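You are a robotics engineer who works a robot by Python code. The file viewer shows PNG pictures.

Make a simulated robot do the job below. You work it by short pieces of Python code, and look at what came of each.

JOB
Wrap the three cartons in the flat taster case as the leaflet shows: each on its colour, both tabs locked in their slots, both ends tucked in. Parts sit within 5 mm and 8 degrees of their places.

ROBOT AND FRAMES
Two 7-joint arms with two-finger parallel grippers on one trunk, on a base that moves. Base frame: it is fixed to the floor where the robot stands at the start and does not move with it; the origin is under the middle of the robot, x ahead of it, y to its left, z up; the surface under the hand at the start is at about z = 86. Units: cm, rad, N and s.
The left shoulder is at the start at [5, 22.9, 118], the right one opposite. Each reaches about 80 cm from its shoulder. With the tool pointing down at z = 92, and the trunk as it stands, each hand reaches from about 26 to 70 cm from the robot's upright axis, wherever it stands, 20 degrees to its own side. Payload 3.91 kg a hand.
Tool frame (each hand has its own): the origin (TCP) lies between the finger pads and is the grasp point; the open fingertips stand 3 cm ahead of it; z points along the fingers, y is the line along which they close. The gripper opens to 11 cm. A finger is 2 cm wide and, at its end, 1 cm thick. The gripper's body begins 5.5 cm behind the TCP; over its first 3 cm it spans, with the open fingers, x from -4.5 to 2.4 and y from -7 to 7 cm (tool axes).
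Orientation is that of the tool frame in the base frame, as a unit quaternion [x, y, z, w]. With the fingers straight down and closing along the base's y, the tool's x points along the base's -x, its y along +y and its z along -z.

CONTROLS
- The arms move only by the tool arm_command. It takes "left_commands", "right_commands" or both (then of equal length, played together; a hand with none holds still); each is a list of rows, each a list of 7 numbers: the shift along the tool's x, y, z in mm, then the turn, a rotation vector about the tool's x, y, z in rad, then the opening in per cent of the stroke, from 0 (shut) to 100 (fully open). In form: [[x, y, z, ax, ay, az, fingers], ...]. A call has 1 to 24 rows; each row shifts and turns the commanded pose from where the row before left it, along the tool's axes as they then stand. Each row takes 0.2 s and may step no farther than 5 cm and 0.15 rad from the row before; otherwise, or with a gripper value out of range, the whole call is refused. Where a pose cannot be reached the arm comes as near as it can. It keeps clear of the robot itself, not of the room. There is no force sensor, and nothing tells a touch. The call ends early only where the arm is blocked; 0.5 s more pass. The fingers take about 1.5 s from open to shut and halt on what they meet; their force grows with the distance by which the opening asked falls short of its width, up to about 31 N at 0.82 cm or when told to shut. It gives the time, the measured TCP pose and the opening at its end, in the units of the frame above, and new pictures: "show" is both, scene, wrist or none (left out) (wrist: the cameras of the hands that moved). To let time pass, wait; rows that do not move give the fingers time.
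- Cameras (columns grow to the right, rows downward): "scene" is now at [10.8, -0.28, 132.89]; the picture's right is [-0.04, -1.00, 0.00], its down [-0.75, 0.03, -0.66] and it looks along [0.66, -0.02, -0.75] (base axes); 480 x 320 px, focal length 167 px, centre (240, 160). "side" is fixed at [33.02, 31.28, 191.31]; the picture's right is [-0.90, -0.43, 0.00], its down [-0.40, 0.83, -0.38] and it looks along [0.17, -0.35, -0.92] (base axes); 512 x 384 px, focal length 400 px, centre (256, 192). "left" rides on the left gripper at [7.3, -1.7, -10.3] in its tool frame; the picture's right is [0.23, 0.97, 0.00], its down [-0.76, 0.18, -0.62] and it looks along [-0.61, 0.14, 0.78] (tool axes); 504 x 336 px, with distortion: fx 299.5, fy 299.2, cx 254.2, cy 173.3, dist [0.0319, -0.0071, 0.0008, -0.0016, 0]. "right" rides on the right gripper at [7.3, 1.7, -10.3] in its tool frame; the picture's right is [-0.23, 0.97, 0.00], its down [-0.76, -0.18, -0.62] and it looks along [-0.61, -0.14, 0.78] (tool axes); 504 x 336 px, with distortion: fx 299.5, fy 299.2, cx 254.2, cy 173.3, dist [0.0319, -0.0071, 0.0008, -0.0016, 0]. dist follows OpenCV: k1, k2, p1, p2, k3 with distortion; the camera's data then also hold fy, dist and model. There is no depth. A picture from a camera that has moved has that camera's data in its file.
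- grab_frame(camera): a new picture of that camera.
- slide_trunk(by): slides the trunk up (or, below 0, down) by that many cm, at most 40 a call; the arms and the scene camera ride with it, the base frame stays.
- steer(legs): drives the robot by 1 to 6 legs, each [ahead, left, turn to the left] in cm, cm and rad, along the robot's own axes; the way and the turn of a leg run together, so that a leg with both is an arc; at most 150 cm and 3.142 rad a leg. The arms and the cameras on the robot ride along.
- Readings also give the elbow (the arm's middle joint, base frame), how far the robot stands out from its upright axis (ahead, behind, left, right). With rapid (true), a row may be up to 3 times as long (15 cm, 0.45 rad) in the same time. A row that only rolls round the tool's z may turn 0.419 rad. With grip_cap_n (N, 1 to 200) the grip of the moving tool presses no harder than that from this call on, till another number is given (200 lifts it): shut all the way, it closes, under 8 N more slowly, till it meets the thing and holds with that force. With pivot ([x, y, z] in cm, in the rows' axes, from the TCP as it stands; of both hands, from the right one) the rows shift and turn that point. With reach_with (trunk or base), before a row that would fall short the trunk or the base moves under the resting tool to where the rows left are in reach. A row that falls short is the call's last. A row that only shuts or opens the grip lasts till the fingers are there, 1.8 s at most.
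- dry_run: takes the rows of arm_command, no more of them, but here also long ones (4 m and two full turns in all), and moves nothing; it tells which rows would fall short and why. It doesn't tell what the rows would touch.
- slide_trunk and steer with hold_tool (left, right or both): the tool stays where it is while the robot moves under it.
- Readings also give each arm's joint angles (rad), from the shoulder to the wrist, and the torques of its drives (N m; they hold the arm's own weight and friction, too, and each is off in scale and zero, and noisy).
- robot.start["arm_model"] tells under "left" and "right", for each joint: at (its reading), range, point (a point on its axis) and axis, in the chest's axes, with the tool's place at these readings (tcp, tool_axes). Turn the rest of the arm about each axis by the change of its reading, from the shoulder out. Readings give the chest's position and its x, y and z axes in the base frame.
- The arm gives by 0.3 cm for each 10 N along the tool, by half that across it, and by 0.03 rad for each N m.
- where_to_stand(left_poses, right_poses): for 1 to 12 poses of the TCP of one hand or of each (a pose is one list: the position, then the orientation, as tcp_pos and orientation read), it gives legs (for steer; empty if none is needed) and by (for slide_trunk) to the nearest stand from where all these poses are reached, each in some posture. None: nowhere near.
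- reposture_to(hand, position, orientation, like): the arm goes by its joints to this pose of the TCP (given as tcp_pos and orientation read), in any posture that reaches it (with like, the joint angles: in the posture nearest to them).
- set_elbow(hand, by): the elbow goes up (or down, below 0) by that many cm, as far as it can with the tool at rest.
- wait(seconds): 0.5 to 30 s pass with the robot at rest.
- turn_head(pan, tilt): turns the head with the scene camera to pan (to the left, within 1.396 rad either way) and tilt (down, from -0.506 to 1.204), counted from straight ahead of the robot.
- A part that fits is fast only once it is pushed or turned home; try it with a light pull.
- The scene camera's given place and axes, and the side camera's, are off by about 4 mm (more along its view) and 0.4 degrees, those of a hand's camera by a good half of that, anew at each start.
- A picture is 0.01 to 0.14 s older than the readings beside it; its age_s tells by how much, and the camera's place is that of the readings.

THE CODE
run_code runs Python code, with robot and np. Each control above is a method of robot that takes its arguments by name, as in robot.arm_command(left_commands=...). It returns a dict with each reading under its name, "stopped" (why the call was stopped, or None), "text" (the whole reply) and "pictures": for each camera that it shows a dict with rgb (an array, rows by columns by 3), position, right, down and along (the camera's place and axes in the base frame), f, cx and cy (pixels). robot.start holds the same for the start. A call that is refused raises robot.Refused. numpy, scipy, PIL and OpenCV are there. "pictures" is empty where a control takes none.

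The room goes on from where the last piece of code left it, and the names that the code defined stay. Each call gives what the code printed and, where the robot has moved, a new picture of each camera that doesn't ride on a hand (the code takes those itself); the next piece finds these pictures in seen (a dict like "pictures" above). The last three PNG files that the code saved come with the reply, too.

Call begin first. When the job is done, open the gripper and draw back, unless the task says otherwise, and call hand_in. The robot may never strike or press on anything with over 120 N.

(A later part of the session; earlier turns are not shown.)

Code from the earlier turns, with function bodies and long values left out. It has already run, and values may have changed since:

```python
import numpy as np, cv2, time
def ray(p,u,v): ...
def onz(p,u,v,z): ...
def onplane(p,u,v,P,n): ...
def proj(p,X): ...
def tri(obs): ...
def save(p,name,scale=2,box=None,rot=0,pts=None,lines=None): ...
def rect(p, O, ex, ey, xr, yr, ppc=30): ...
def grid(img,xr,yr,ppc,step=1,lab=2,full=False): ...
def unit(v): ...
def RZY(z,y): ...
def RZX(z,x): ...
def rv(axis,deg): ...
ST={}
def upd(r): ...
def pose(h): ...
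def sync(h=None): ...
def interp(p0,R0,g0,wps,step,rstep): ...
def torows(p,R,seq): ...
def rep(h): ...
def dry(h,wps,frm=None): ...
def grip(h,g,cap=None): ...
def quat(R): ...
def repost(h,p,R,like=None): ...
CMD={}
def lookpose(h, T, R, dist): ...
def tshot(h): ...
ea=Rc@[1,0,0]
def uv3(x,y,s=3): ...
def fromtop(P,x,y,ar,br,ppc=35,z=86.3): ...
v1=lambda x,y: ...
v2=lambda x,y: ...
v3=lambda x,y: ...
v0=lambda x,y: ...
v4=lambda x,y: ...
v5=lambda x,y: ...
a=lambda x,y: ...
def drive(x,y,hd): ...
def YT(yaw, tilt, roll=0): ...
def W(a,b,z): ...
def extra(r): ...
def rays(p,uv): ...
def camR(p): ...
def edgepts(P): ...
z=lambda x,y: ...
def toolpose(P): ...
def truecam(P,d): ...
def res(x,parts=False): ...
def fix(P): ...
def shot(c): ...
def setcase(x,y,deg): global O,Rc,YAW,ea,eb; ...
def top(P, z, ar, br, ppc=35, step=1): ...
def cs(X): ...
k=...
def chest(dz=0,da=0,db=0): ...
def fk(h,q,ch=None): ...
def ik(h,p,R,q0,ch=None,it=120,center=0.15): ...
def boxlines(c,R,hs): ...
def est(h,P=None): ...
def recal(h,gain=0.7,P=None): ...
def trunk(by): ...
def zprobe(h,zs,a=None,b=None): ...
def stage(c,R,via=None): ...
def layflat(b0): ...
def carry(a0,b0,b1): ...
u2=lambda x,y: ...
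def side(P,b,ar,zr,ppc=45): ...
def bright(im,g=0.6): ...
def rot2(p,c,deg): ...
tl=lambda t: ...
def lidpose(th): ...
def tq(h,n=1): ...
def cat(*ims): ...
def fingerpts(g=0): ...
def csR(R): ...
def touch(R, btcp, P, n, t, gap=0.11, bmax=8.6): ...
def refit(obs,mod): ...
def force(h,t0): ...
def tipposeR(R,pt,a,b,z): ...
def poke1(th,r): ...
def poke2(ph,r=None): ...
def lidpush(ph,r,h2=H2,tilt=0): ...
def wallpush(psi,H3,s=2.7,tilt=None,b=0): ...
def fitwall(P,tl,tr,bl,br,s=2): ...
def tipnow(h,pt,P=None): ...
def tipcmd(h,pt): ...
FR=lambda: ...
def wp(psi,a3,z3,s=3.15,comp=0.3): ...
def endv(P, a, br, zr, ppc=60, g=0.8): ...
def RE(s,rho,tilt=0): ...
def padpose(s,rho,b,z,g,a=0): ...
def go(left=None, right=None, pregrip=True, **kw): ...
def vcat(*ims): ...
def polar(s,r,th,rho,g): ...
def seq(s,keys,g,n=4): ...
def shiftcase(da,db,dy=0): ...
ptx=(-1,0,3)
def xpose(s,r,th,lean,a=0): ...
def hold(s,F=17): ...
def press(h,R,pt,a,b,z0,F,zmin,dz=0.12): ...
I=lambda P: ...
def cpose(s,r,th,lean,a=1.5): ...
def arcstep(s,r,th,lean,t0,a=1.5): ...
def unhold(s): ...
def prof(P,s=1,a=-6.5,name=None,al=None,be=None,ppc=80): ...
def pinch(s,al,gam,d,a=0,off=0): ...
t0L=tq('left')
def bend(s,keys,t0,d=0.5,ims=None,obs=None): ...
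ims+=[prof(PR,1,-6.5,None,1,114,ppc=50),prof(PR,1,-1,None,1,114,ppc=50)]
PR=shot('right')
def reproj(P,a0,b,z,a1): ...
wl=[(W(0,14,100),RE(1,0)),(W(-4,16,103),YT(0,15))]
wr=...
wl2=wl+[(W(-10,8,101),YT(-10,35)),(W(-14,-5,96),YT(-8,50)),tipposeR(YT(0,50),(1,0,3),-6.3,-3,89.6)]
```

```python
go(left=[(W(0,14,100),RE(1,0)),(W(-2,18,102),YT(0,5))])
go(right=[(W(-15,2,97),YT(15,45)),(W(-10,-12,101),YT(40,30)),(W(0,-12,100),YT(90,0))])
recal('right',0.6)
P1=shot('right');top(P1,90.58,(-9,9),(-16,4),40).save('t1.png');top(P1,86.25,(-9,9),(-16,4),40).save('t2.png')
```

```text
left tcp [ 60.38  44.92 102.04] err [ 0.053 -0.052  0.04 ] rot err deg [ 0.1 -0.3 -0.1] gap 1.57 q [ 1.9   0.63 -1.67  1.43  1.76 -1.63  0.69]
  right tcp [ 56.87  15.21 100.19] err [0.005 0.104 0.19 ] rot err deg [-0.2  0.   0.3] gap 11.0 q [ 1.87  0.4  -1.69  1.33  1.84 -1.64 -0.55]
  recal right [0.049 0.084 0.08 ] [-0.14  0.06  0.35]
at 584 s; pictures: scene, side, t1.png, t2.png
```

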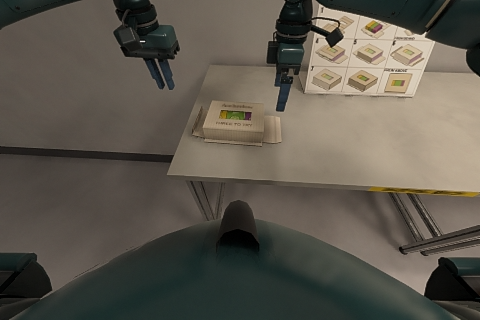

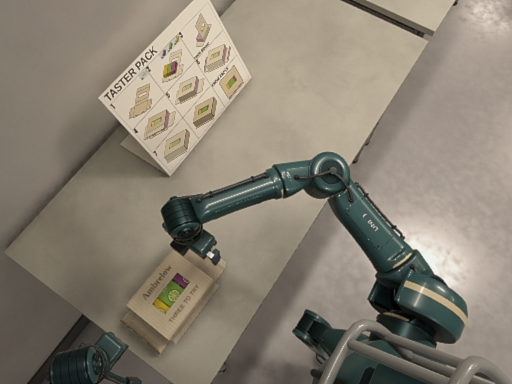

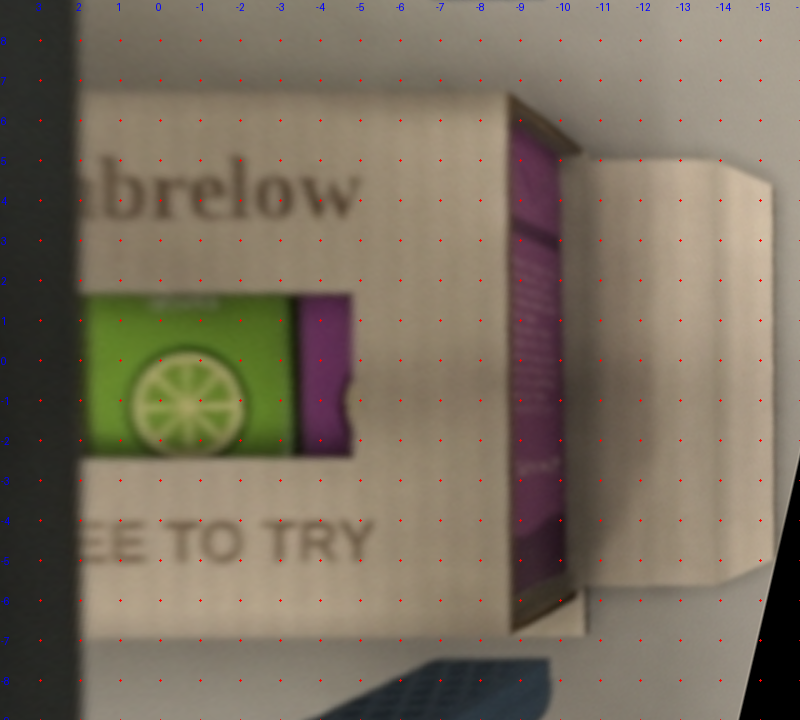

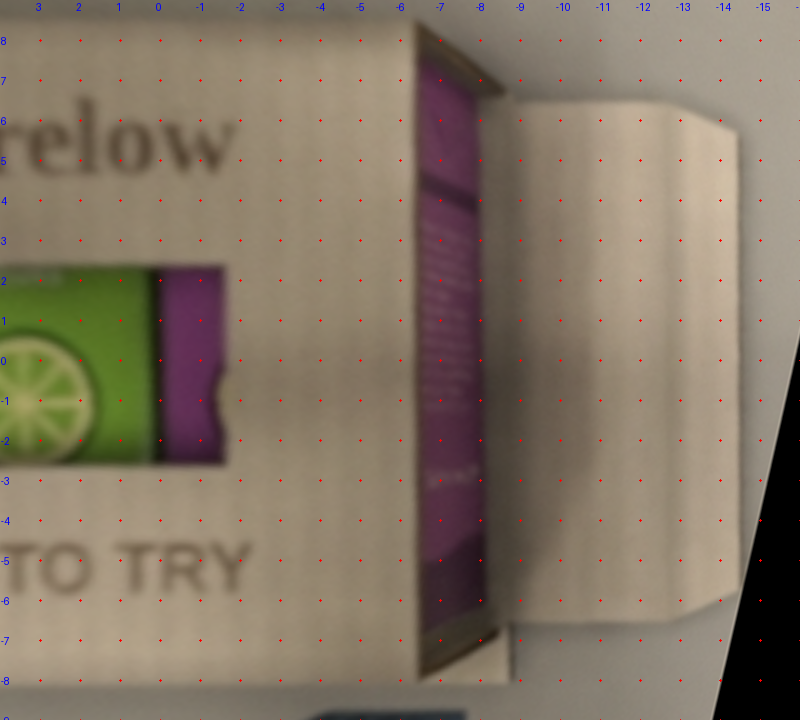

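```python
go(right=[(W(1.5,-18,97),YT(90,0),0)])
print(dry('left',[(W(-10,8,101),YT(-10,35)),(W(-14,-5,96),YT(-8,50)),tipposeR(YT(0,50),(1,0,3),-6.3,-3,89.6)])['text'])
go(left=[(W(-10,8,101),YT(-10,35),64)])
t0L,zh=hold(-1,F=17)
PL=shot('left');save(PL,'l.png',2,rot=180)
```

```text
right tcp [57.38  9.01 97.09] err [0.126 0.077 0.09 ] rot err deg [-0.2  0.  -0. ] gap 0.0 q [ 1.83  0.55 -1.73  1.38  1.79 -1.59 -0.65]
every row is in reach
every row is in reach
  left tcp [ 50.46  36.62 100.96] err [-0.189  0.035 -0.04 ] rot err deg [ 0.1 -0.3  0.1] gap 6.99 q [ 1.93  0.75 -1.66  2.19  1.3  -1.32  1.23]
  left tcp [50.84 25.29 94.82] err [ 0.17  -0.107 -0.074] rot err deg [-0.  -0.1 -0.1] gap 6.99 q [ 1.79  0.27 -1.82  2.08  0.79 -1.48  1.83]
  recal left [ 0.086 -0.078 -0.077] [-0.   -0.21 -0.1 ]
press left 89.57 [ 1.504 -1.459 19.29 ]
at 600 s; pictures: scene, side, l.png
```

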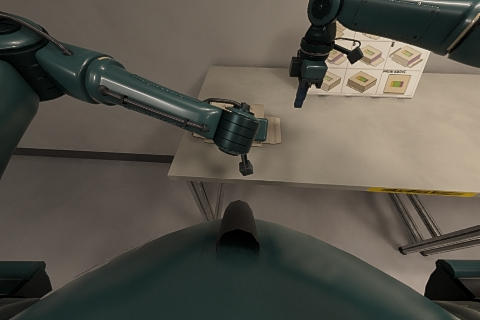

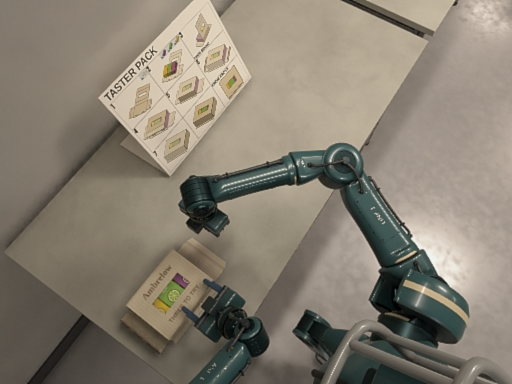

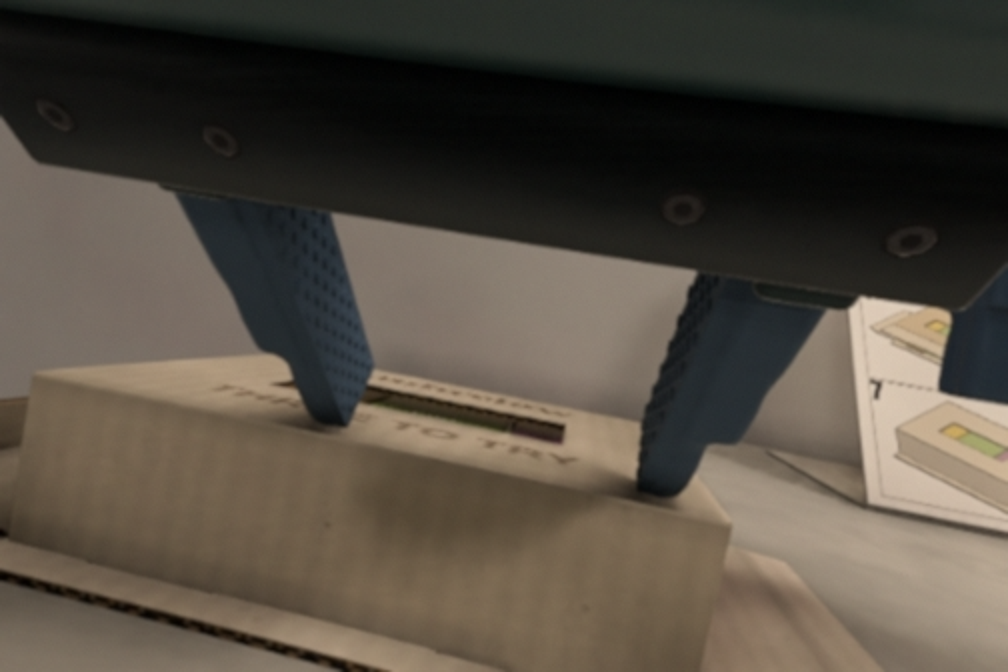

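```python
RY=YT(90,0)
go(right=[tipposeR(RY,ptx,1.0,-15.2,88.0)]);recal('right',0.7)
go(right=[tipposeR(RY,ptx,1.0,-15.1,86.5)],step=0.8)
t0R=tq('right')
for zz in [86.3,86.2,86.1,86.0,85.92,85.85]:
    go(right=[tipposeR(RY,ptx,1.0,-15.1,zz)],quiet=True);f=force('right',t0R);print(zz,f,tipnow('right',ptx))
    if f[2]>1.8: break
zt=zz+0.06
P=shot('right');save(P,'r.png',2,rot=180)
```

```text
right tcp [57.19 10.88 91.19] err [0.102 0.086 0.19 ] rot err deg [-0.2  0.   0. ] gap 0.0 q [ 1.72  0.52 -1.75  1.41  1.72 -1.49 -0.6 ]
  recal right [0.004 0.042 0.149] [-0.14 -0.01 -0.02]
  right tcp [57.02 10.84 89.52] err [-0.086 -0.052  0.02 ] rot err deg [-0.2 -0.1 -0.1] gap 0.0 q [ 1.69  0.52 -1.76  1.42  1.69 -1.46 -0.59]
86.3 [-0.316 -0.365  0.503] [  0.991 -15.124  86.24 ]
86.2 [-0.375 -0.225  0.093] [  1.07  -15.218  86.112]
86.1 [ 0.455  0.129 -1.596] [  1.049 -15.158  86.042]
86.0 [-0.145 -0.27   0.003] [  1.073 -15.154  86.053]
85.92 [-0.175 -0.137 -0.24 ] [  1.144 -15.106  85.965]
85.85 [-1.155 -0.796  2.29 ] [  1.146 -15.106  85.965]
at 605 s; pictures: scene, side, r.png
```

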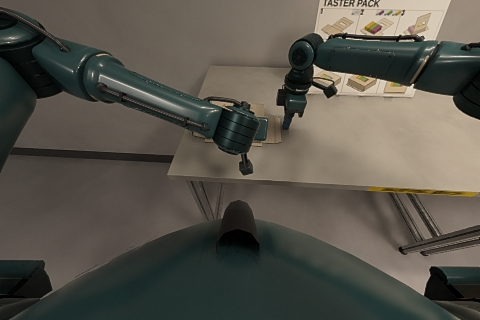

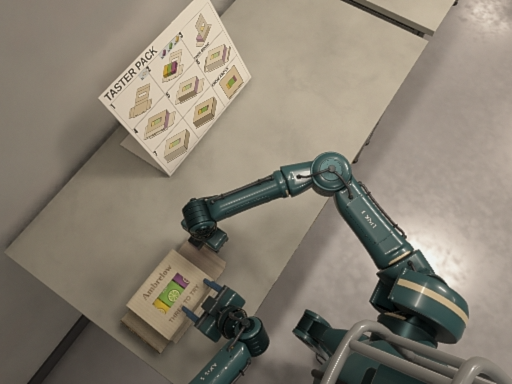

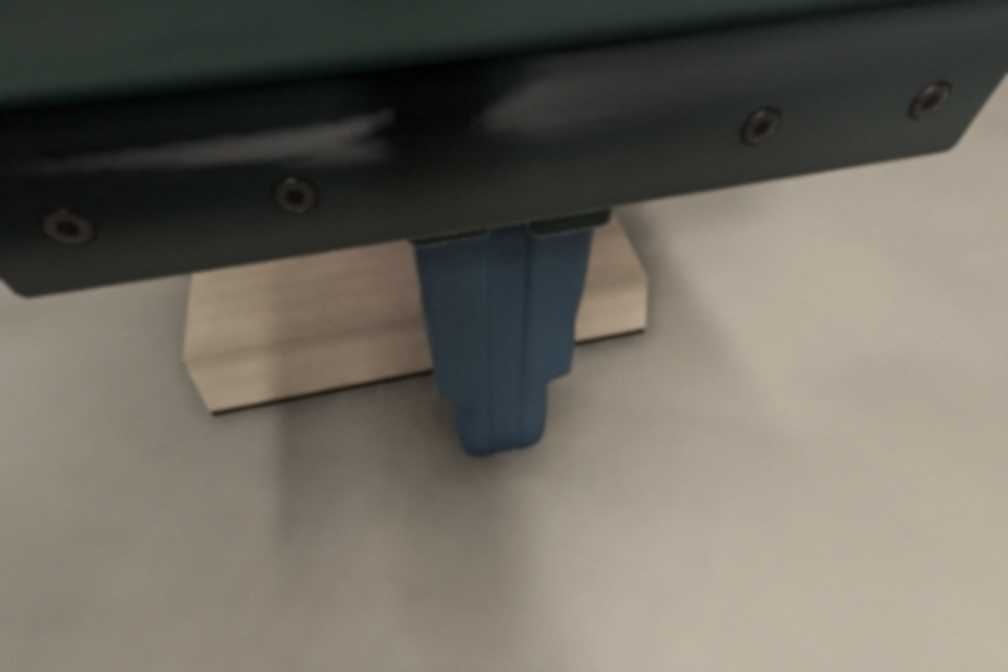

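```python
bb=15.0
while bb>13.4:
    bb-=0.12
    go(right=[tipposeR(RY,ptx,1.0,-bb,85.93)],quiet=True);f=force('right',t0R)
    print(round(bb,2),f,tipnow('right',ptx),force('left',t0L))
    if -f[1]>11: break
P=shot('right');PL=shot('left');cat(I(PL).rotate(180),I(P).rotate(180)).save('l.png')
```

```text
14.88 [-0.042 -1.892  2.342] [  1.075 -14.952  85.916] [ 1.749 -1.671 19.079]
14.76 [-0.396 -2.405  3.048] [  1.077 -14.924  85.992] [ 1.753 -1.423 18.113]
14.64 [-0.557 -2.034  2.94 ] [  1.134 -14.648  86.011] [ 2.649 -2.107 18.495]
14.52 [ 0.166 -2.946  2.756] [  0.973 -14.621  85.993] [ 1.155 -1.57  18.883]
14.4 [-0.989 -2.617  3.116] [  0.975 -14.512  85.968] [ 0.739 -1.956 19.073]
14.28 [-0.3   -5.22   2.626] [  1.016 -14.468  85.941] [ 1.925 -1.756 18.152]
14.16 [-0.007 -4.755  2.246] [  1.015 -14.467  85.943] [ 2.717 -1.813 17.737]
14.04 [-1.856 -8.043  1.93 ] [  1.074 -14.543  86.001] [ 1.808 -1.466 18.196]
13.92 [-0.023 -8.389  1.49 ] [  1.198 -14.369  85.999] [ 2.074 -1.578 18.202]
13.8 [-0.496 -9.935  4.553] [  1.202 -14.363  86.001] [ 0.882 -1.11  18.363]
13.68 [  0.487 -10.472   3.059] [  1.131 -14.264  86.013] [ 1.786 -1.563 18.505]
13.56 [  1.967 -10.825   1.711] [  1.23  -14.282  85.924] [ 2.654 -1.31  17.488]
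STOPPED/OFF None
  right tcp [57.47 11.6  88.99] err [ 0.063 -0.925  0.06 ] rot err deg [-0.8 -0.1 -0.4] gap 0.0 q [ 1.7   0.48 -1.79  1.39  1.7  -1.45 -0.58]
Traceback (most recent call last):
  File "code121", line 4, in <module>
    go(right=[tipposeR(RY,ptx,1.0,-bb,85.93)],quiet=True);f=force('right',t0R)
    ~~^^^^^^^^^^^^^^^^^^^^^^^^^^^^^^^^^^^^^^^^^^^^^^^^^^^
  File "code92", line 15, in go
    return _go(left=left,right=right,**kw)
  File "code20", line 28, in go
    raise RuntimeError('stopped')
RuntimeError: stopped
at 612 s; pictures: scene, side
```

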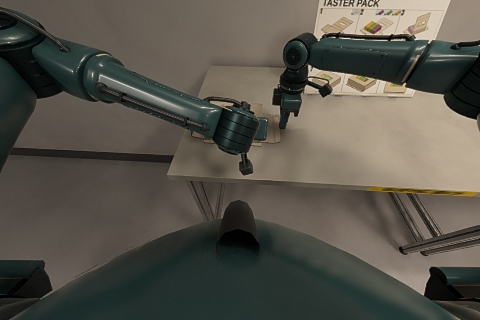

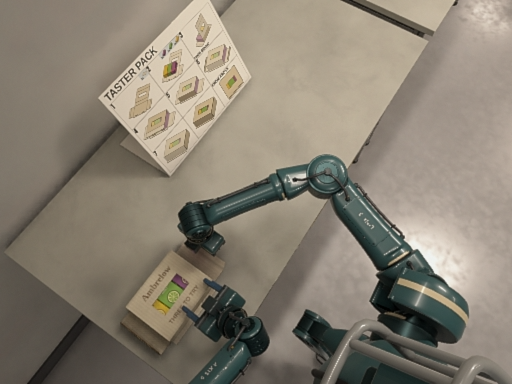

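```python
print(force('right',t0R))
CMD['right']=tipposeR(RY,ptx,1.0,-13.44,85.93)
go(right=[tipposeR(RY,ptx,1.0,-13.6,85.97)],quiet=True,tol=1.4);print(force('right',t0R),tipnow('right',ptx),force('left',t0L))
P=shot('right');PL=shot('left');cat(I(PL).rotate(180),I(P).rotate(180)).save('l.png')
```

```text
[  1.1   -12.424   4.31 ]
[  1.154 -11.102   3.999] [  1.224 -14.27   85.902] [ 2.074 -1.5   18.161]
at 612 s; pictures: scene, side, l.png
```

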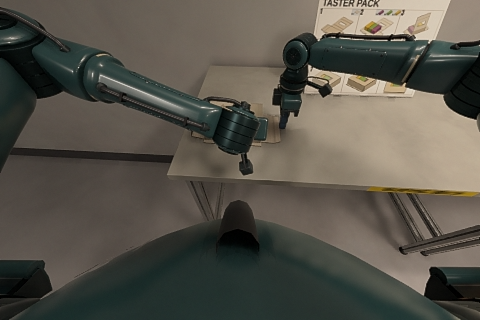

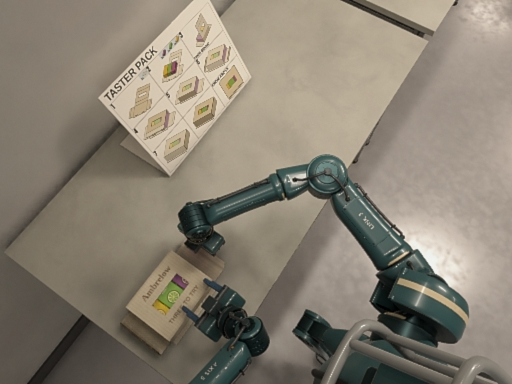

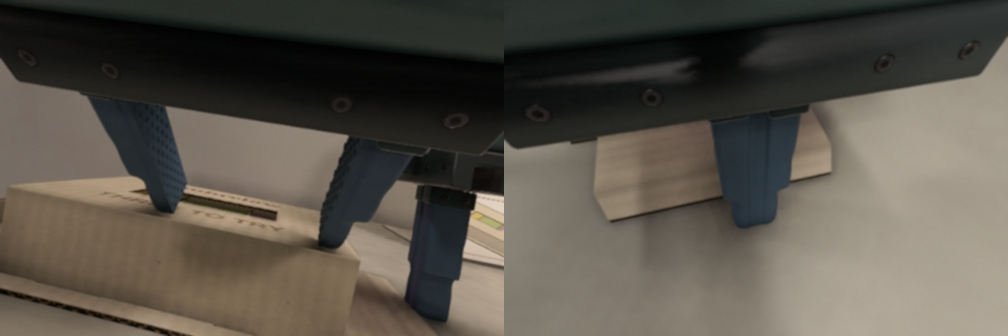

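```python
for th in [6,10,15,20,25]:
    fr,ft=arcstep(-1,4.95,th,0,t0R,a=1.0)
    if fr<4: break
P=shot('right');PL=shot('left');cat(I(PL).rotate(180),I(P).rotate(180)).save('l.png')
```

```text
cmd r 4.95 th 6 lean 0 | is r 5.55 th 4.3 | Fr 9.3 Ft -1.7 Fa 2.5
cmd r 4.95 th 10 lean 0 | is r 5.24 th 6.8 | Fr 7.0 Ft -2.8 Fa 2.8
cmd r 4.95 th 15 lean 0 | is r 4.85 th 14.6 | Fr -0.2 Ft -1.2 Fa 0.3
at 614 s; pictures: scene, side, l.png
```

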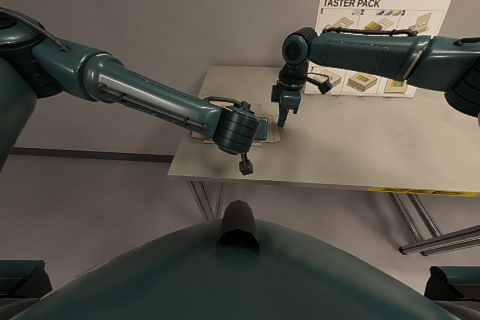

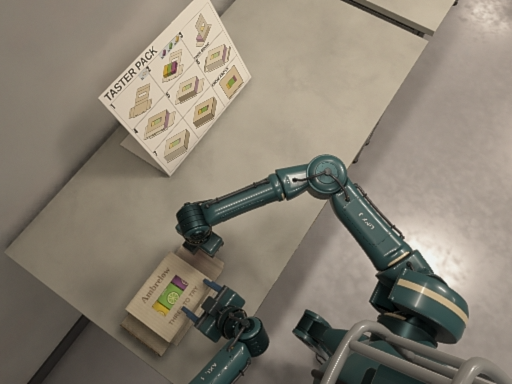

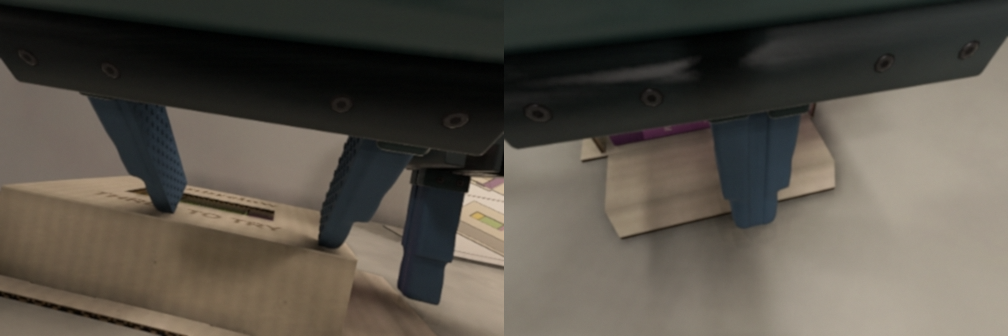

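```python
go(right=[tipposeR(RY,ptx,0,-15.1,87.6)],step=0.8);recal('right',0.5)
go(right=[tipposeR(RY,ptx,0,-14.9,86.3)],step=0.6)
t0R=tq('right')
P=shot('right');top(P,86.2,(-8,8),(-17,-9),50).save('t.png')
for zz in [86.1,86.0,85.92,85.85]:
    go(right=[tipposeR(RY,ptx,0,-14.9,zz)],quiet=True);f=force('right',t0R);print(zz,f,tipnow('right',ptx))
bb=14.9
while bb>13.6:
    bb-=0.12
    go(right=[tipposeR(RY,ptx,0,-bb,85.88)],quiet=True,tol=1.4);f=force('right',t0R)
    print(round(bb,2),f,tipnow('right',ptx))
    if -f[1]>6: break
PL=shot('left');endv(PL,-1,(-17,-9),(85,90),100).save('e.png')
```

```text
right tcp [56.12 10.87 90.55] err [-0.003 -0.203 -0.05 ] rot err deg [ 0.2 -0.1 -0.1] gap 0.0 q [ 1.72  0.54 -1.76  1.47  1.71 -1.47 -0.56]
  recal right [ 0.082 -0.169 -0.039] [ 0.13 -0.18 -0.05]
  right tcp [56.02 11.29 89.4 ] err [-0.139  0.02   0.1  ] rot err deg [ 0.2 -0.1 -0.1] gap 0.0 q [ 1.7   0.53 -1.77  1.47  1.7  -1.45 -0.56]
86.1 [-0.022 -0.086  0.239] [ -0.007 -14.836  86.03 ]
86.0 [-0.173  0.088  0.007] [  0.015 -14.806  85.949]
85.92 [-1.2   -0.481  2.695] [  0.016 -14.801  85.948]
85.85 [-0.262 -0.222  2.081] [  0.015 -14.805  85.952]
14.78 [-0.64  -2.214  2.755] [  0.048 -14.867  86.058]
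14.66 [-0.524 -2.55   2.439] [  0.082 -14.778  85.971]
14.54 [-0.291 -2.524  2.259] [  0.025 -14.661  85.943]
14.42 [-0.475 -2.705  3.604] [  0.028 -14.527  85.94 ]
14.3 [-0.123 -2.821  2.846] [  0.032 -14.358  85.952]
14.18 [-0.168 -2.877  3.042] [  0.06  -14.318  85.895]
14.06 [-0.601 -2.538  3.264] [  0.092 -14.233  85.979]
13.94 [-0.471 -3.003  3.067] [  0.09  -14.029  85.98 ]
13.82 [-0.402 -2.505  2.699] [  0.035 -13.971  86.019]
13.7 [-0.698 -4.194  3.06 ] [  0.041 -13.944  86.021]
13.58 [-0.581 -6.403  3.438] [  0.05  -13.913  85.882]
at 623 s; pictures: scene, side, t.png, e.png
```

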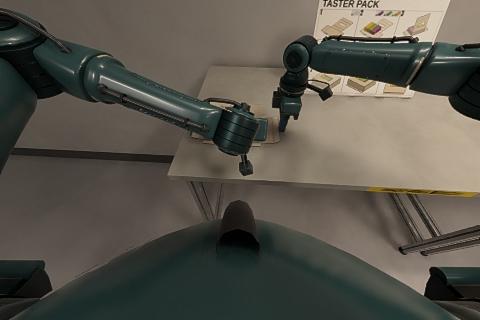

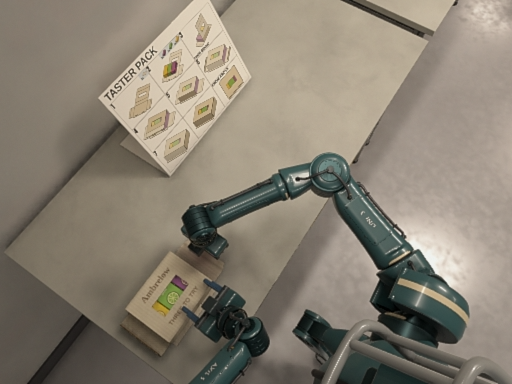

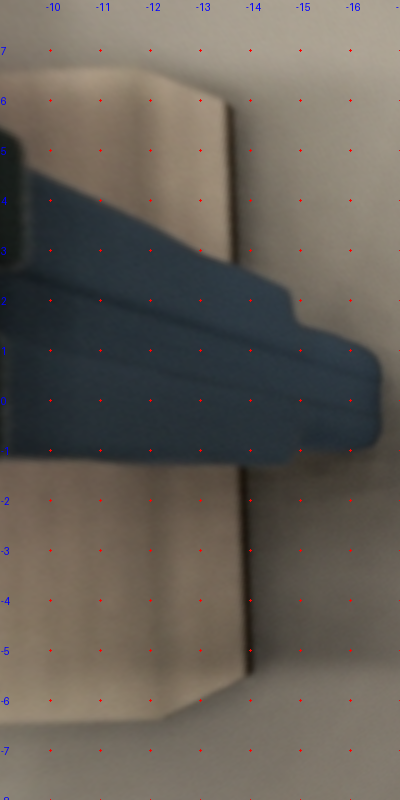

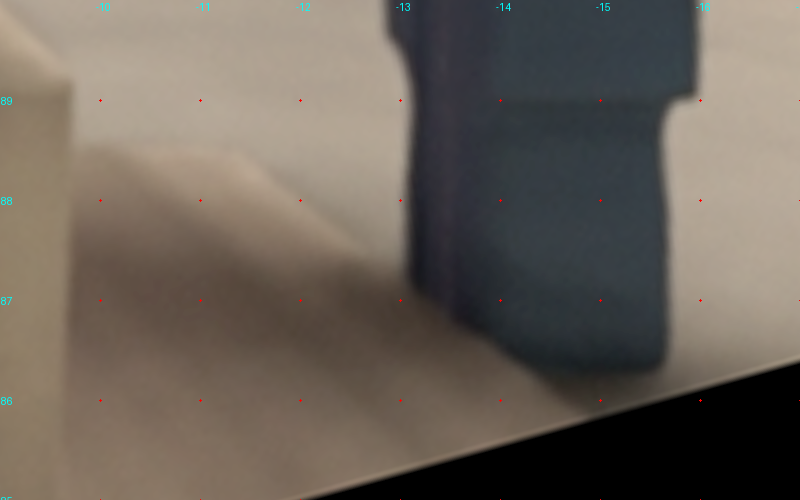

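```python
shiftcase(0,0.43,2.2)
p,R=CMD['left']
for k in range(1,7):
    go(left=[(p-np.array([0,0,0.11*k]),R)],quiet=True,tol=2.2);f=force('left',t0L)
    if f[2]>29: break
print(f,tipcmd('right',ptx),tipnow('right',ptx))
go(right=[cpose(-1,5.36,2,0,0),cpose(-1,5.32,6,0,0),cpose(-1,5.27,11,0,0)],quiet=True,tol=1.4,step=0.5)
for r,th in [(5.22,15),(5.18,20),(5.15,25)]:
    fr,ft=arcstep(-1,r,th,0,t0R,a=0)
    if fr<3: break
P=shot('right');PL=shot('left');cat(I(PL).rotate(180),I(P).rotate(180)).save('l.png')
```

```text
STOPPED/OFF None
  left tcp [50.46 25.23 93.17] err [-0.21  -0.167  1.566] rot err deg [-0.6 -2.7 -0.1] gap 6.99 q [ 1.75  0.26 -1.87  2.09  0.7  -1.48  1.89]
Traceback (most recent call last):
  File "code125", line 4, in <module>
    go(left=[(p-np.array([0,0,0.11*k]),R)],quiet=True,tol=2.2);f=force('left',t0L)
    ~~^^^^^^^^^^^^^^^^^^^^^^^^^^^^^^^^^^^^^^^^^^^^^^^^^^^^^^^^
  File "code92", line 15, in go
    return _go(left=left,right=right,**kw)
  File "code20", line 28, in go
    raise RuntimeError('stopped')
RuntimeError: stopped
at 625 s; pictures: scene, side
```

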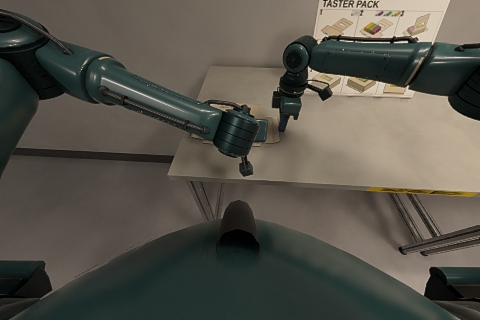

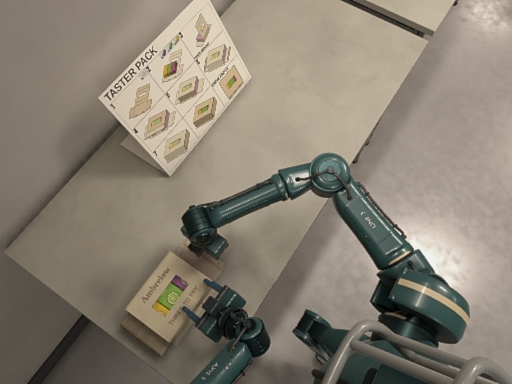

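```python
CMD['left']=(p-np.array([0,0,0.11*k]),R);fh=force('left',t0L);print(k,fh,force('right',t0R))
print(tipcmd('right',ptx),tipnow('right',ptx))
assert 24<fh[2]<36
go(right=[cpose(-1,5.36,2,0,0),cpose(-1,5.32,6,0,0),cpose(-1,5.27,11,0,0)],quiet=True,tol=1.4,step=0.5)
for r,th in [(5.22,15),(5.18,20),(5.15,25)]:
    fr,ft=arcstep(-1,r,th,0,t0R,a=0)
    if fr<3: break
P=shot('right');PL=shot('left');cat(I(PL).rotate(180),I(P).rotate(180)).save('l.png')
```

```text
6 [ 2.559 -3.23  29.497] [ 0.142 -6.212  3.108]
[ -0.538 -14.     85.88 ] [ -0.501 -14.331  85.881]
cmd r 5.22 th 15 lean 0 | is r 5.58 th 12.0 | Fr 8.0 Ft -2.9 Fa -0.4
cmd r 5.18 th 20 lean 0 | is r 5.70 th 16.3 | Fr 8.6 Ft -2.8 Fa 1.2
cmd r 5.15 th 25 lean 0 | is r 5.70 th 22.5 | Fr 9.3 Ft -3.9 Fa -0.6
at 628 s; pictures: scene, side, l.png
```

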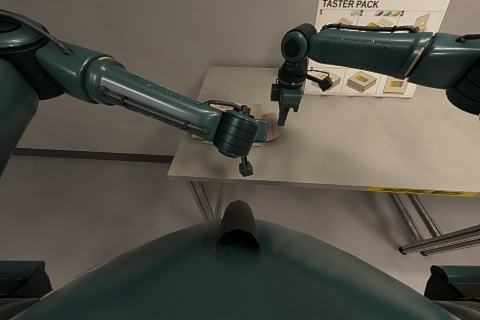

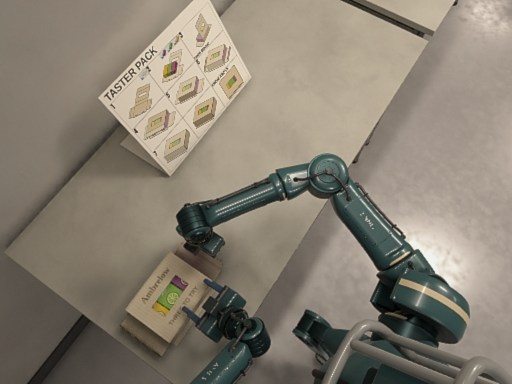

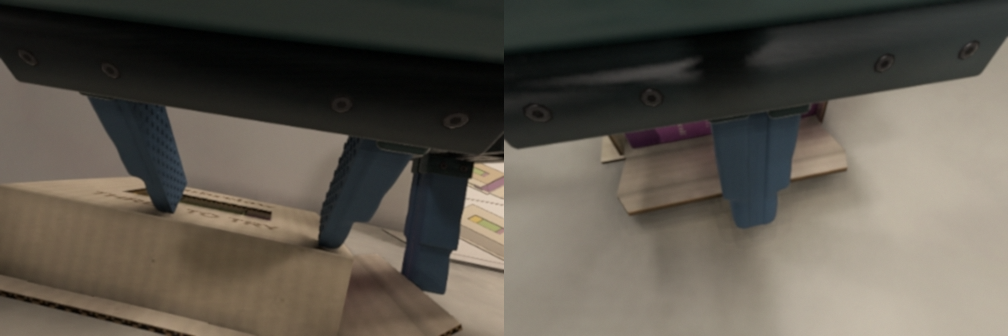

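```python
for th,ln in [(30,3),(35,6),(40,9),(45,12),(50,15),(55,18),(59,20),(63,22)]:
    fr,ft=arcstep(-1,5.15,th,ln,t0R,a=0)
    if fr<3: break
else:
    for r,th,ln in [(5.2,55,18),(5.3,48,14),(5.4,42,10),(5.55,38,8),(5.85,35,6),(6.5,30,4)]:
        arcstep(-1,r,th,ln,t0R,a=0)
    go(right=[cpose(-1,8.5,35,0,0)])
P=shot('right');PL=shot('left');cat(I(PL).rotate(180),I(P).rotate(180)).save('l.png')
```

```text
cmd r 5.15 th 30 lean 3 | is r 5.58 th 26.0 | Fr 9.5 Ft -2.8 Fa 0.4
cmd r 5.15 th 35 lean 6 | is r 5.69 th 31.9 | Fr 9.8 Ft -3.0 Fa 0.7
cmd r 5.15 th 40 lean 9 | is r 5.70 th 38.6 | Fr 10.7 Ft -2.9 Fa -0.5
cmd r 5.15 th 45 lean 12 | is r 5.68 th 43.9 | Fr 9.6 Ft -2.4 Fa 0.6
cmd r 5.15 th 50 lean 15 | is r 5.59 th 47.9 | Fr 9.3 Ft -2.3 Fa 0.4
cmd r 5.15 th 55 lean 18 | is r 5.66 th 52.7 | Fr 10.5 Ft -1.6 Fa -1.7
cmd r 5.15 th 59 lean 20 | is r 5.35 th 58.6 | Fr 6.8 Ft 0.3 Fa -0.2
cmd r 5.15 th 63 lean 22 | is r 5.30 th 63.4 | Fr 4.1 Ft 0.9 Fa 0.8
cmd r 5.20 th 55 lean 18 | is r 5.29 th 55.3 | Fr 0.8 Ft 0.9 Fa -1.1
cmd r 5.30 th 48 lean 14 | is r 5.14 th 48.8 | Fr -0.2 Ft -0.5 Fa 0.5
cmd r 5.40 th 42 lean 10 | is r 5.39 th 42.1 | Fr 0.0 Ft 0.4 Fa -1.0
cmd r 5.55 th 38 lean 8 | is r 5.40 th 37.3 | Fr -1.0 Ft -0.1 Fa -0.0
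cmd r 5.85 th 35 lean 6 | is r 5.74 th 35.2 | Fr -0.9 Ft 0.2 Fa -0.0
cmd r 6.50 th 30 lean 4 | is r 6.40 th 30.2 | Fr -0.4 Ft -0.1 Fa 0.2
  right tcp [56.69 10.76 93.66] err [-0.047 -0.129  0.005] rot err deg [ 0.1 -0.4 -0.2] gap 0.0 q [ 1.77  0.53 -1.75  1.44  1.75 -1.51 -0.62]
at 639 s; pictures: scene, side, l.png
```

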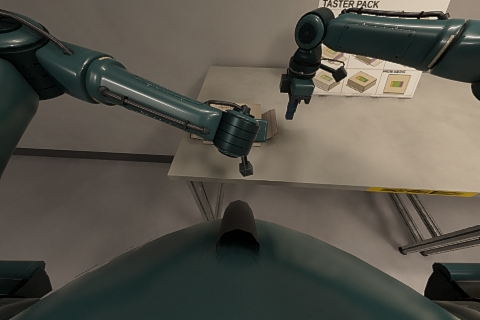

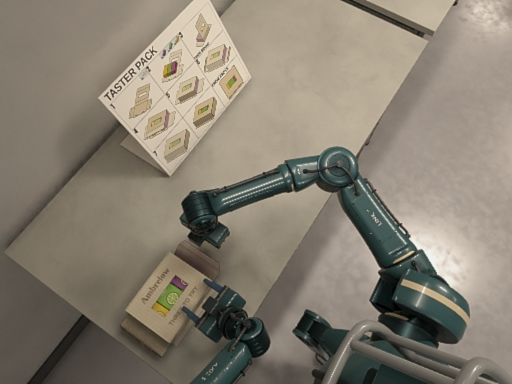

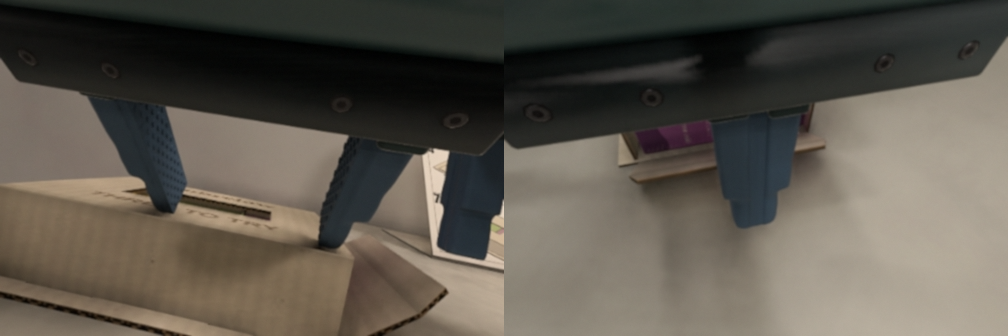

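```python
p,R=CMD['left']
go(left=[(p+np.array([0,0,1.8]),R)],step=0.4,tol=1.3,quiet=True)
go(left=[(p+np.array([0,0,4])-ea*1.2,R)],step=1.2)
go(right=[(W(0,-16,99),YT(90,0),100)],left=[(W(-15,-6,95),YT(-15,52),100),(W(-15,-8,91.5),YT(-20,55),100)])
recal('left',0.5)
go(right=[(W(0,-12,100),YT(90,0))])
P1=shot('right');top(P1,90.58,(-9,9),(-16,4),40).save('t1.png')
PL=shot('left');prof(PL,-1,-6.5,'e.png',30,30)
```

```text
left tcp [49.28 25.55 95.69] err [-0.202 -0.018  0.086] rot err deg [-0.  -0.1 -0.1] gap 6.99 q [ 1.8   0.28 -1.79  2.12  0.81 -1.52  1.85]
  left tcp [42.98 21.46 91.61] err [-0.144 -0.099  0.11 ] rot err deg [-0.1 -0.1  0.1] gap 10.98 q [ 1.72  0.18 -1.92  2.26  0.52 -1.45  1.9 ]
  right tcp [56.61 11.51 98.9 ] err [-0.215  0.015 -0.1  ] rot err deg [ 0.1 -0.2 -0.3] gap 11.01 q [ 1.86  0.5  -1.72  1.4   1.82 -1.61 -0.62]
  recal left [-0.152 -0.207 -0.038] [-0.06 -0.07  0.14]
  right tcp [57.43 15.56 99.93] err [ 0.033  0.106 -0.07 ] rot err deg [-0.  -0.2 -0.3] gap 11.01 q [ 1.86  0.38 -1.69  1.31  1.83 -1.63 -0.58]
at 647 s; pictures: scene, side, t1.png, e.png
```

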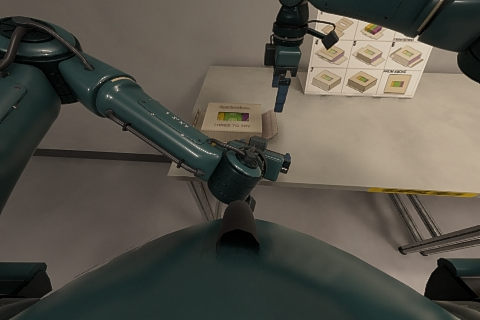

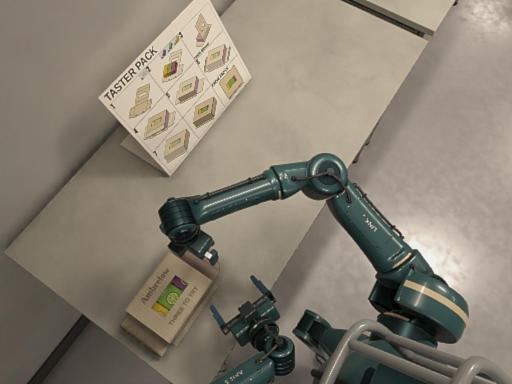

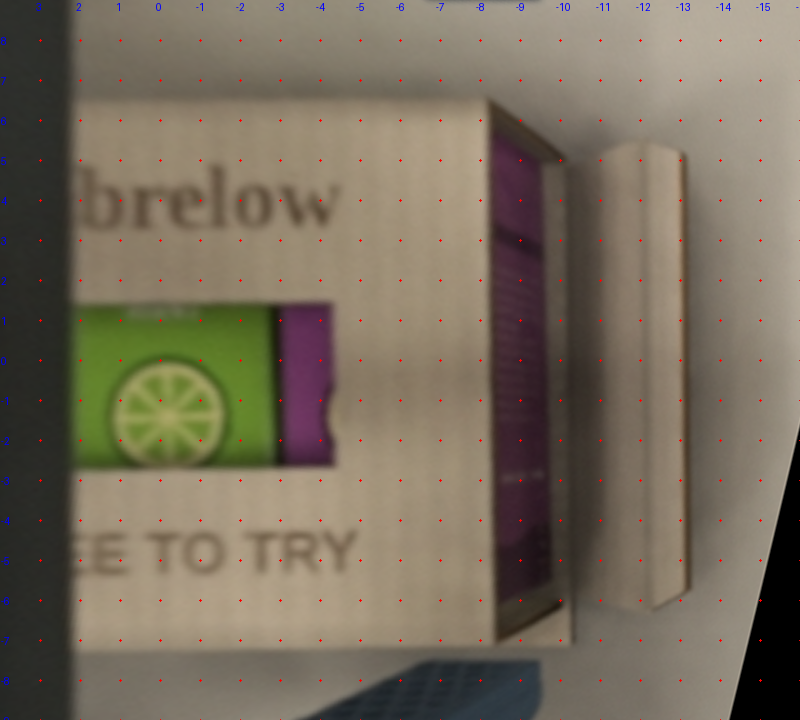

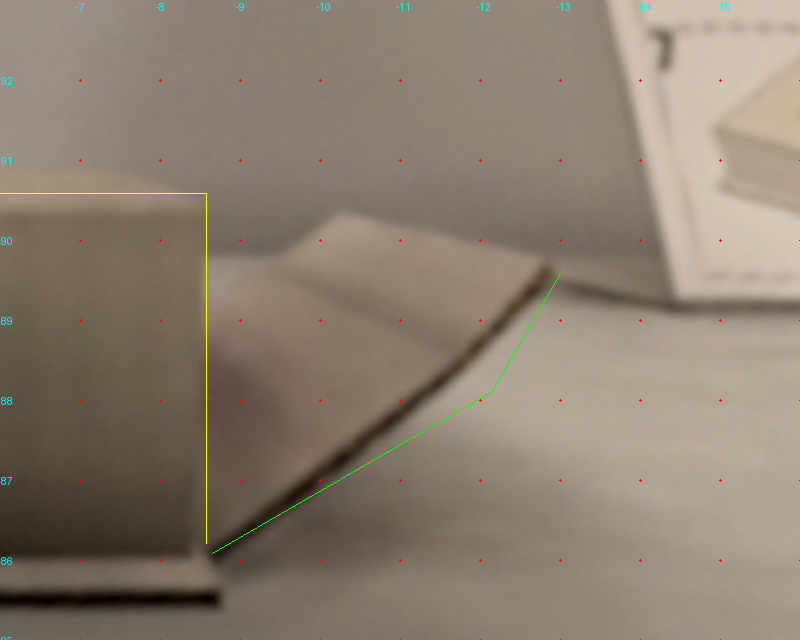

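```python
shiftcase(-0.25,0.27,0.85)
im=prof(PL,-1,-6.5,None,37,7,ppc=50)
print(dry('right',[(W(0,-16,100),RE(-1,10)),pinch(-1,37,46,4),pinch(-1,37,46,0.5),pinch(-1,20,80,0.5),pinch(-1,1,115,0.5)])['text'])
go(right=[(W(0,-16,100),RE(-1,10),14),pinch(-1,37,46,4)+(14,)]);recal('right',0.7)
go(right=[pinch(-1,37,46,2.4)],step=0.8);recal('right',0.7)
go(right=[pinch(-1,37,46,2.3)],step=0.8)
PR=shot('right');PL=shot('left');cat(im,prof(PL,-1,-1,None,37,7,ppc=50)).save('e.png');save(PR,'r.png',2)
```

```text
every row is in reach
every row is in reach
  right tcp [56.87 11.19 93.39] err [ 0.115  0.165 -0.163] rot err deg [ 0.1 -0.1  0.2] gap 1.5 q [ 1.56  0.83 -1.6   1.49  2.22 -1.08  0.52]
  recal right [ 0.023  0.067 -0.279] [ 0.1  -0.1   0.13]
  right tcp [56.81 12.06 92.46] err [-0.088 -0.067  0.058] rot err deg [-0.1 -0.1  0.2] gap 1.5 q [ 1.55  0.82 -1.6   1.5   2.2  -1.05  0.54]
  recal right [-0.026 -0.051  0.011] [-0.11 -0.13  0.09]
  right tcp [56.91 12.07 92.4 ] err [ 0.003 -0.126  0.07 ] rot err deg [ 0.  -0.1 -0.4] gap 1.5 q [ 1.55  0.82 -1.61  1.51  2.19 -1.04  0.55]
at 656 s; pictures: scene, side, e.png, r.png
```

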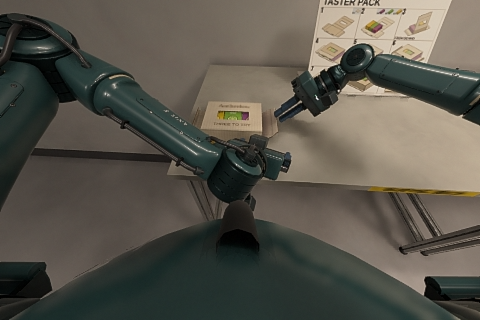

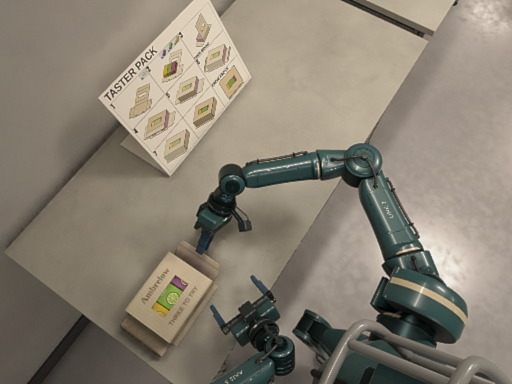

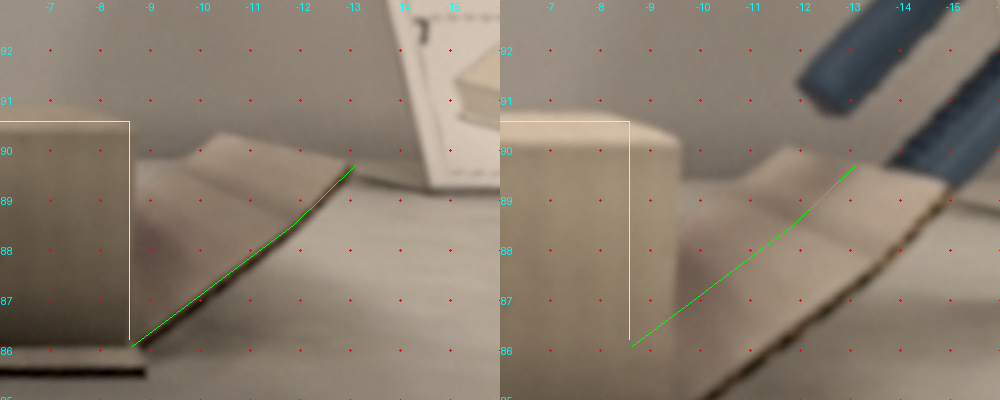

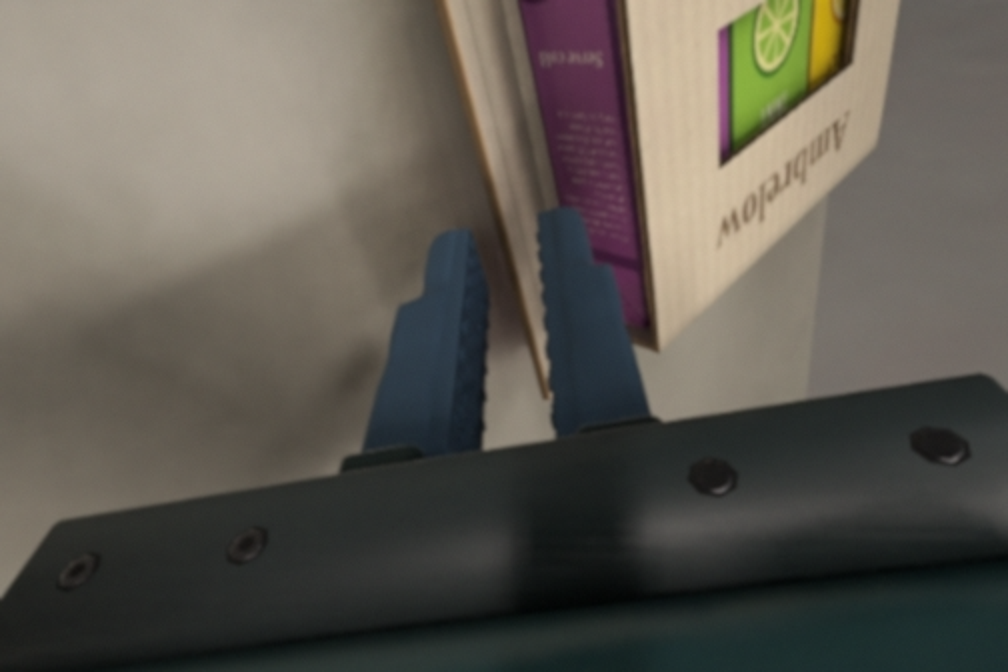

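```python
go(right=[pinch(-1,37,46,0.5)],step=0.6)
t0R=tq('right')
grip('right',0,200);print(ST['right_finger_gap'],force('right',t0R))
assert 0.1<ST['right_finger_gap']<0.4
ims=[prof(shot('left'),-1,-1,None,37,9,ppc=50)]
bend(-1,[(33,51),(29,57),(25,63),(21,70),(17,78)],t0R);bend(-1,[(14,85)],t0R,ims=ims)
cat(*ims).save('e.png');save(shot('right'),'r.png',2)
```

```text
right tcp [57.16 13.28 91.16] err [ 0.092 -0.156  0.125] rot err deg [-0.1 -0.1 -0.6] gap 1.5 q [ 1.54  0.79 -1.64  1.5   2.19 -1.    0.55]
  right tcp [57.17 13.32 91.21] err [ 0.102 -0.116  0.175] rot err deg [-0.1 -0.1 -0.6] gap 0.19 q [ 1.54  0.79 -1.64  1.5   2.2  -1.    0.55]
0.19 [0.15  1.165 0.397]
33 51 F [-0.233  0.95   3.649] gap 0.19 tip [ -0.018 -12.307  88.834] cmd [ -0.    -12.361  88.674]
29 57 F [-0.29   2.83   3.371] gap 0.19 tip [  0.129 -12.492  88.52 ] cmd [  0.    -12.465  88.463]
25 63 F [-0.692  3.406  3.608] gap 0.19 tip [  0.053 -12.516  88.43 ] cmd [  0.    -12.548  88.237]
21 70 F [-1.894  1.231  4.558] gap 0.19 tip [  0.068 -12.633  88.253] cmd [ -0.    -12.602  88.001]
17 78 F [-1.585  2.575  3.765] gap 0.19 tip [  0.13  -12.521  88.008] cmd [ -0.    -12.627  87.753]
14 85 F [-1.955  3.392  1.915] gap 0.19 tip [  0.026 -12.513  87.787] cmd [  0.    -12.623  87.558]
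at 662 s; pictures: scene, side, e.png, r.png
```

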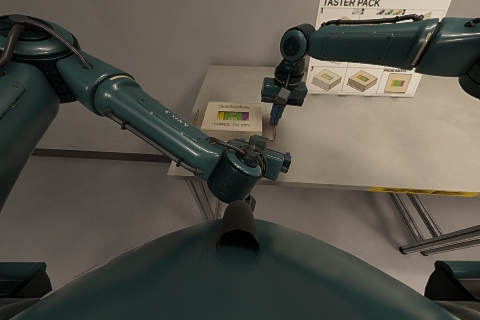

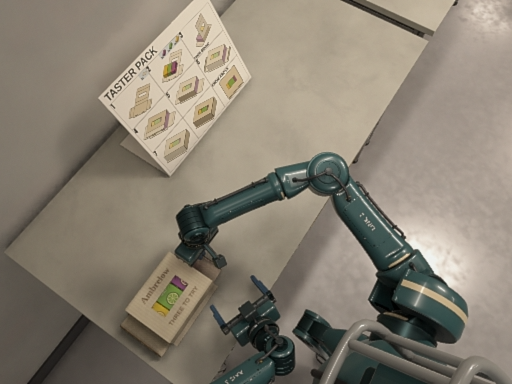

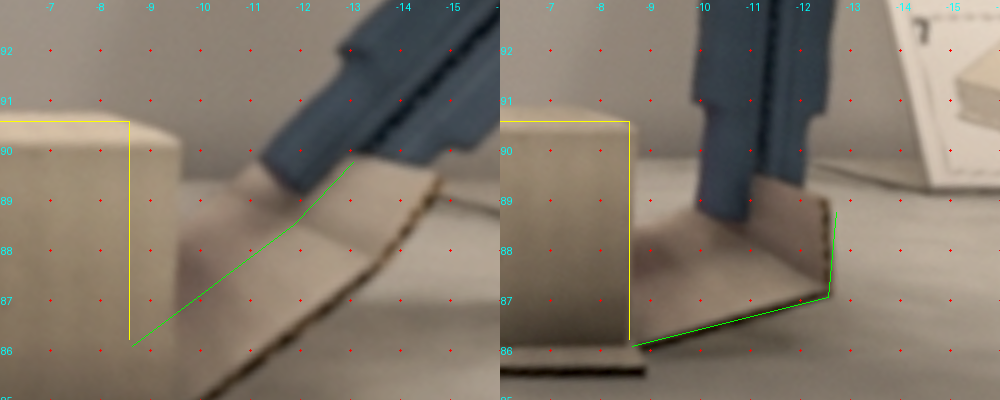

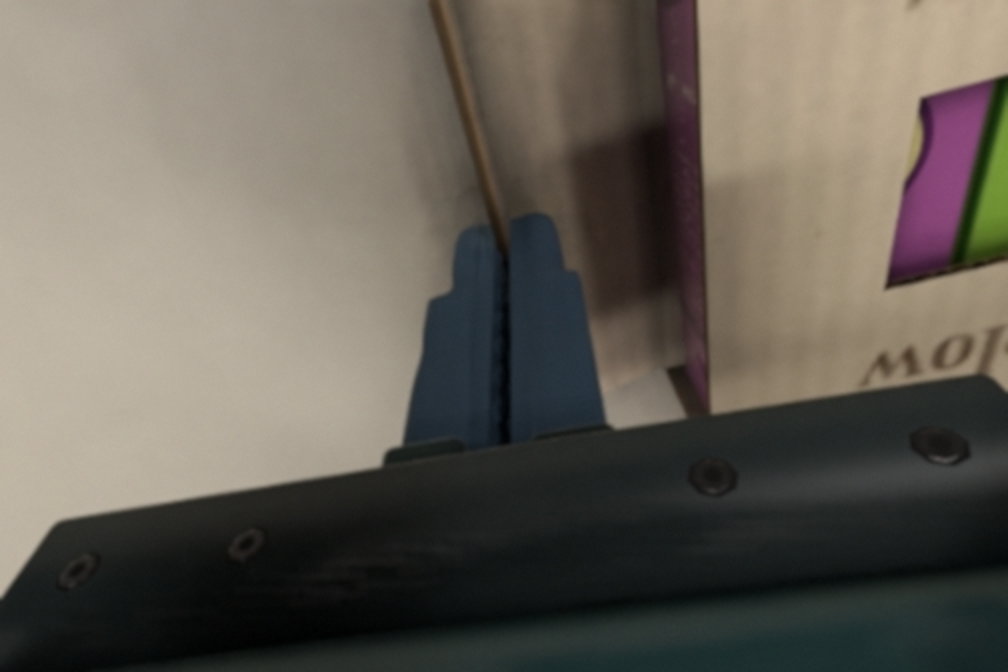

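```python
ims=[]
bend(-1,[(11,92),(8,98),(5,104),(3,110)],t0R);bend(-1,[(1,115)],t0R,ims=ims)
bend(-1,[(5,110),(10,106),(15,103)],t0R)
grip('right',14)
go(right=[pinch(-1,15,103,3.5)],step=0.8)
PL=shot('left');ims[0].save('e.png');prof(PL,-1,-6.5,'e2.png',14,88)
```

```text
11 92 F [-2.388  4.953  1.53 ] gap 0.19 tip [  0.043 -12.529  87.49 ] cmd [ -0.    -12.608  87.352]
8 98 F [-1.392  4.469  0.194] gap 0.19 tip [  0.062 -12.613  87.144] cmd [  0.    -12.591  87.139]
5 104 F [0.393 4.958 1.305] gap 0.19 tip [  0.141 -12.626  87.04 ] cmd [  0.    -12.564  86.918]
3 110 F [0.308 5.281 0.453] gap 0.19 tip [  0.025 -12.516  86.827] cmd [ -0.    -12.523  86.762]
1 115 F [-2.085  5.995  3.116] gap 0.18 tip [ -0.073 -12.526  86.865] cmd [  0.    -12.488  86.604]
5 110 F [-1.287  3.794 -1.371] gap 0.19 tip [  0.008 -12.601  86.951] cmd [  0.    -12.514  86.903]
10 106 F [-1.673  4.382 -1.867] gap 0.19 tip [  0.096 -12.546  87.349] cmd [ -0.    -12.501  87.264]
15 103 F [-1.814  4.547 -2.777] gap 0.19 tip [  0.103 -12.502  87.651] cmd [  0.    -12.45   87.615]
  right tcp [57.41 15.92 90.67] err [ 0.016 -0.036  0.131] rot err deg [-0.4 -0.  -0.3] gap 1.6 q [ 1.86  0.22 -2.01  1.28  1.84 -1.51  1.02]
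  right tcp [57.48 16.66 93.56] err [-0.     0.035  0.098] rot err deg [-0.4 -0.  -0.2] gap 1.6 q [ 1.9   0.2  -1.98  1.25  1.86 -1.56  1.  ]
at 670 s; pictures: scene, side, e.png, e2.png
```

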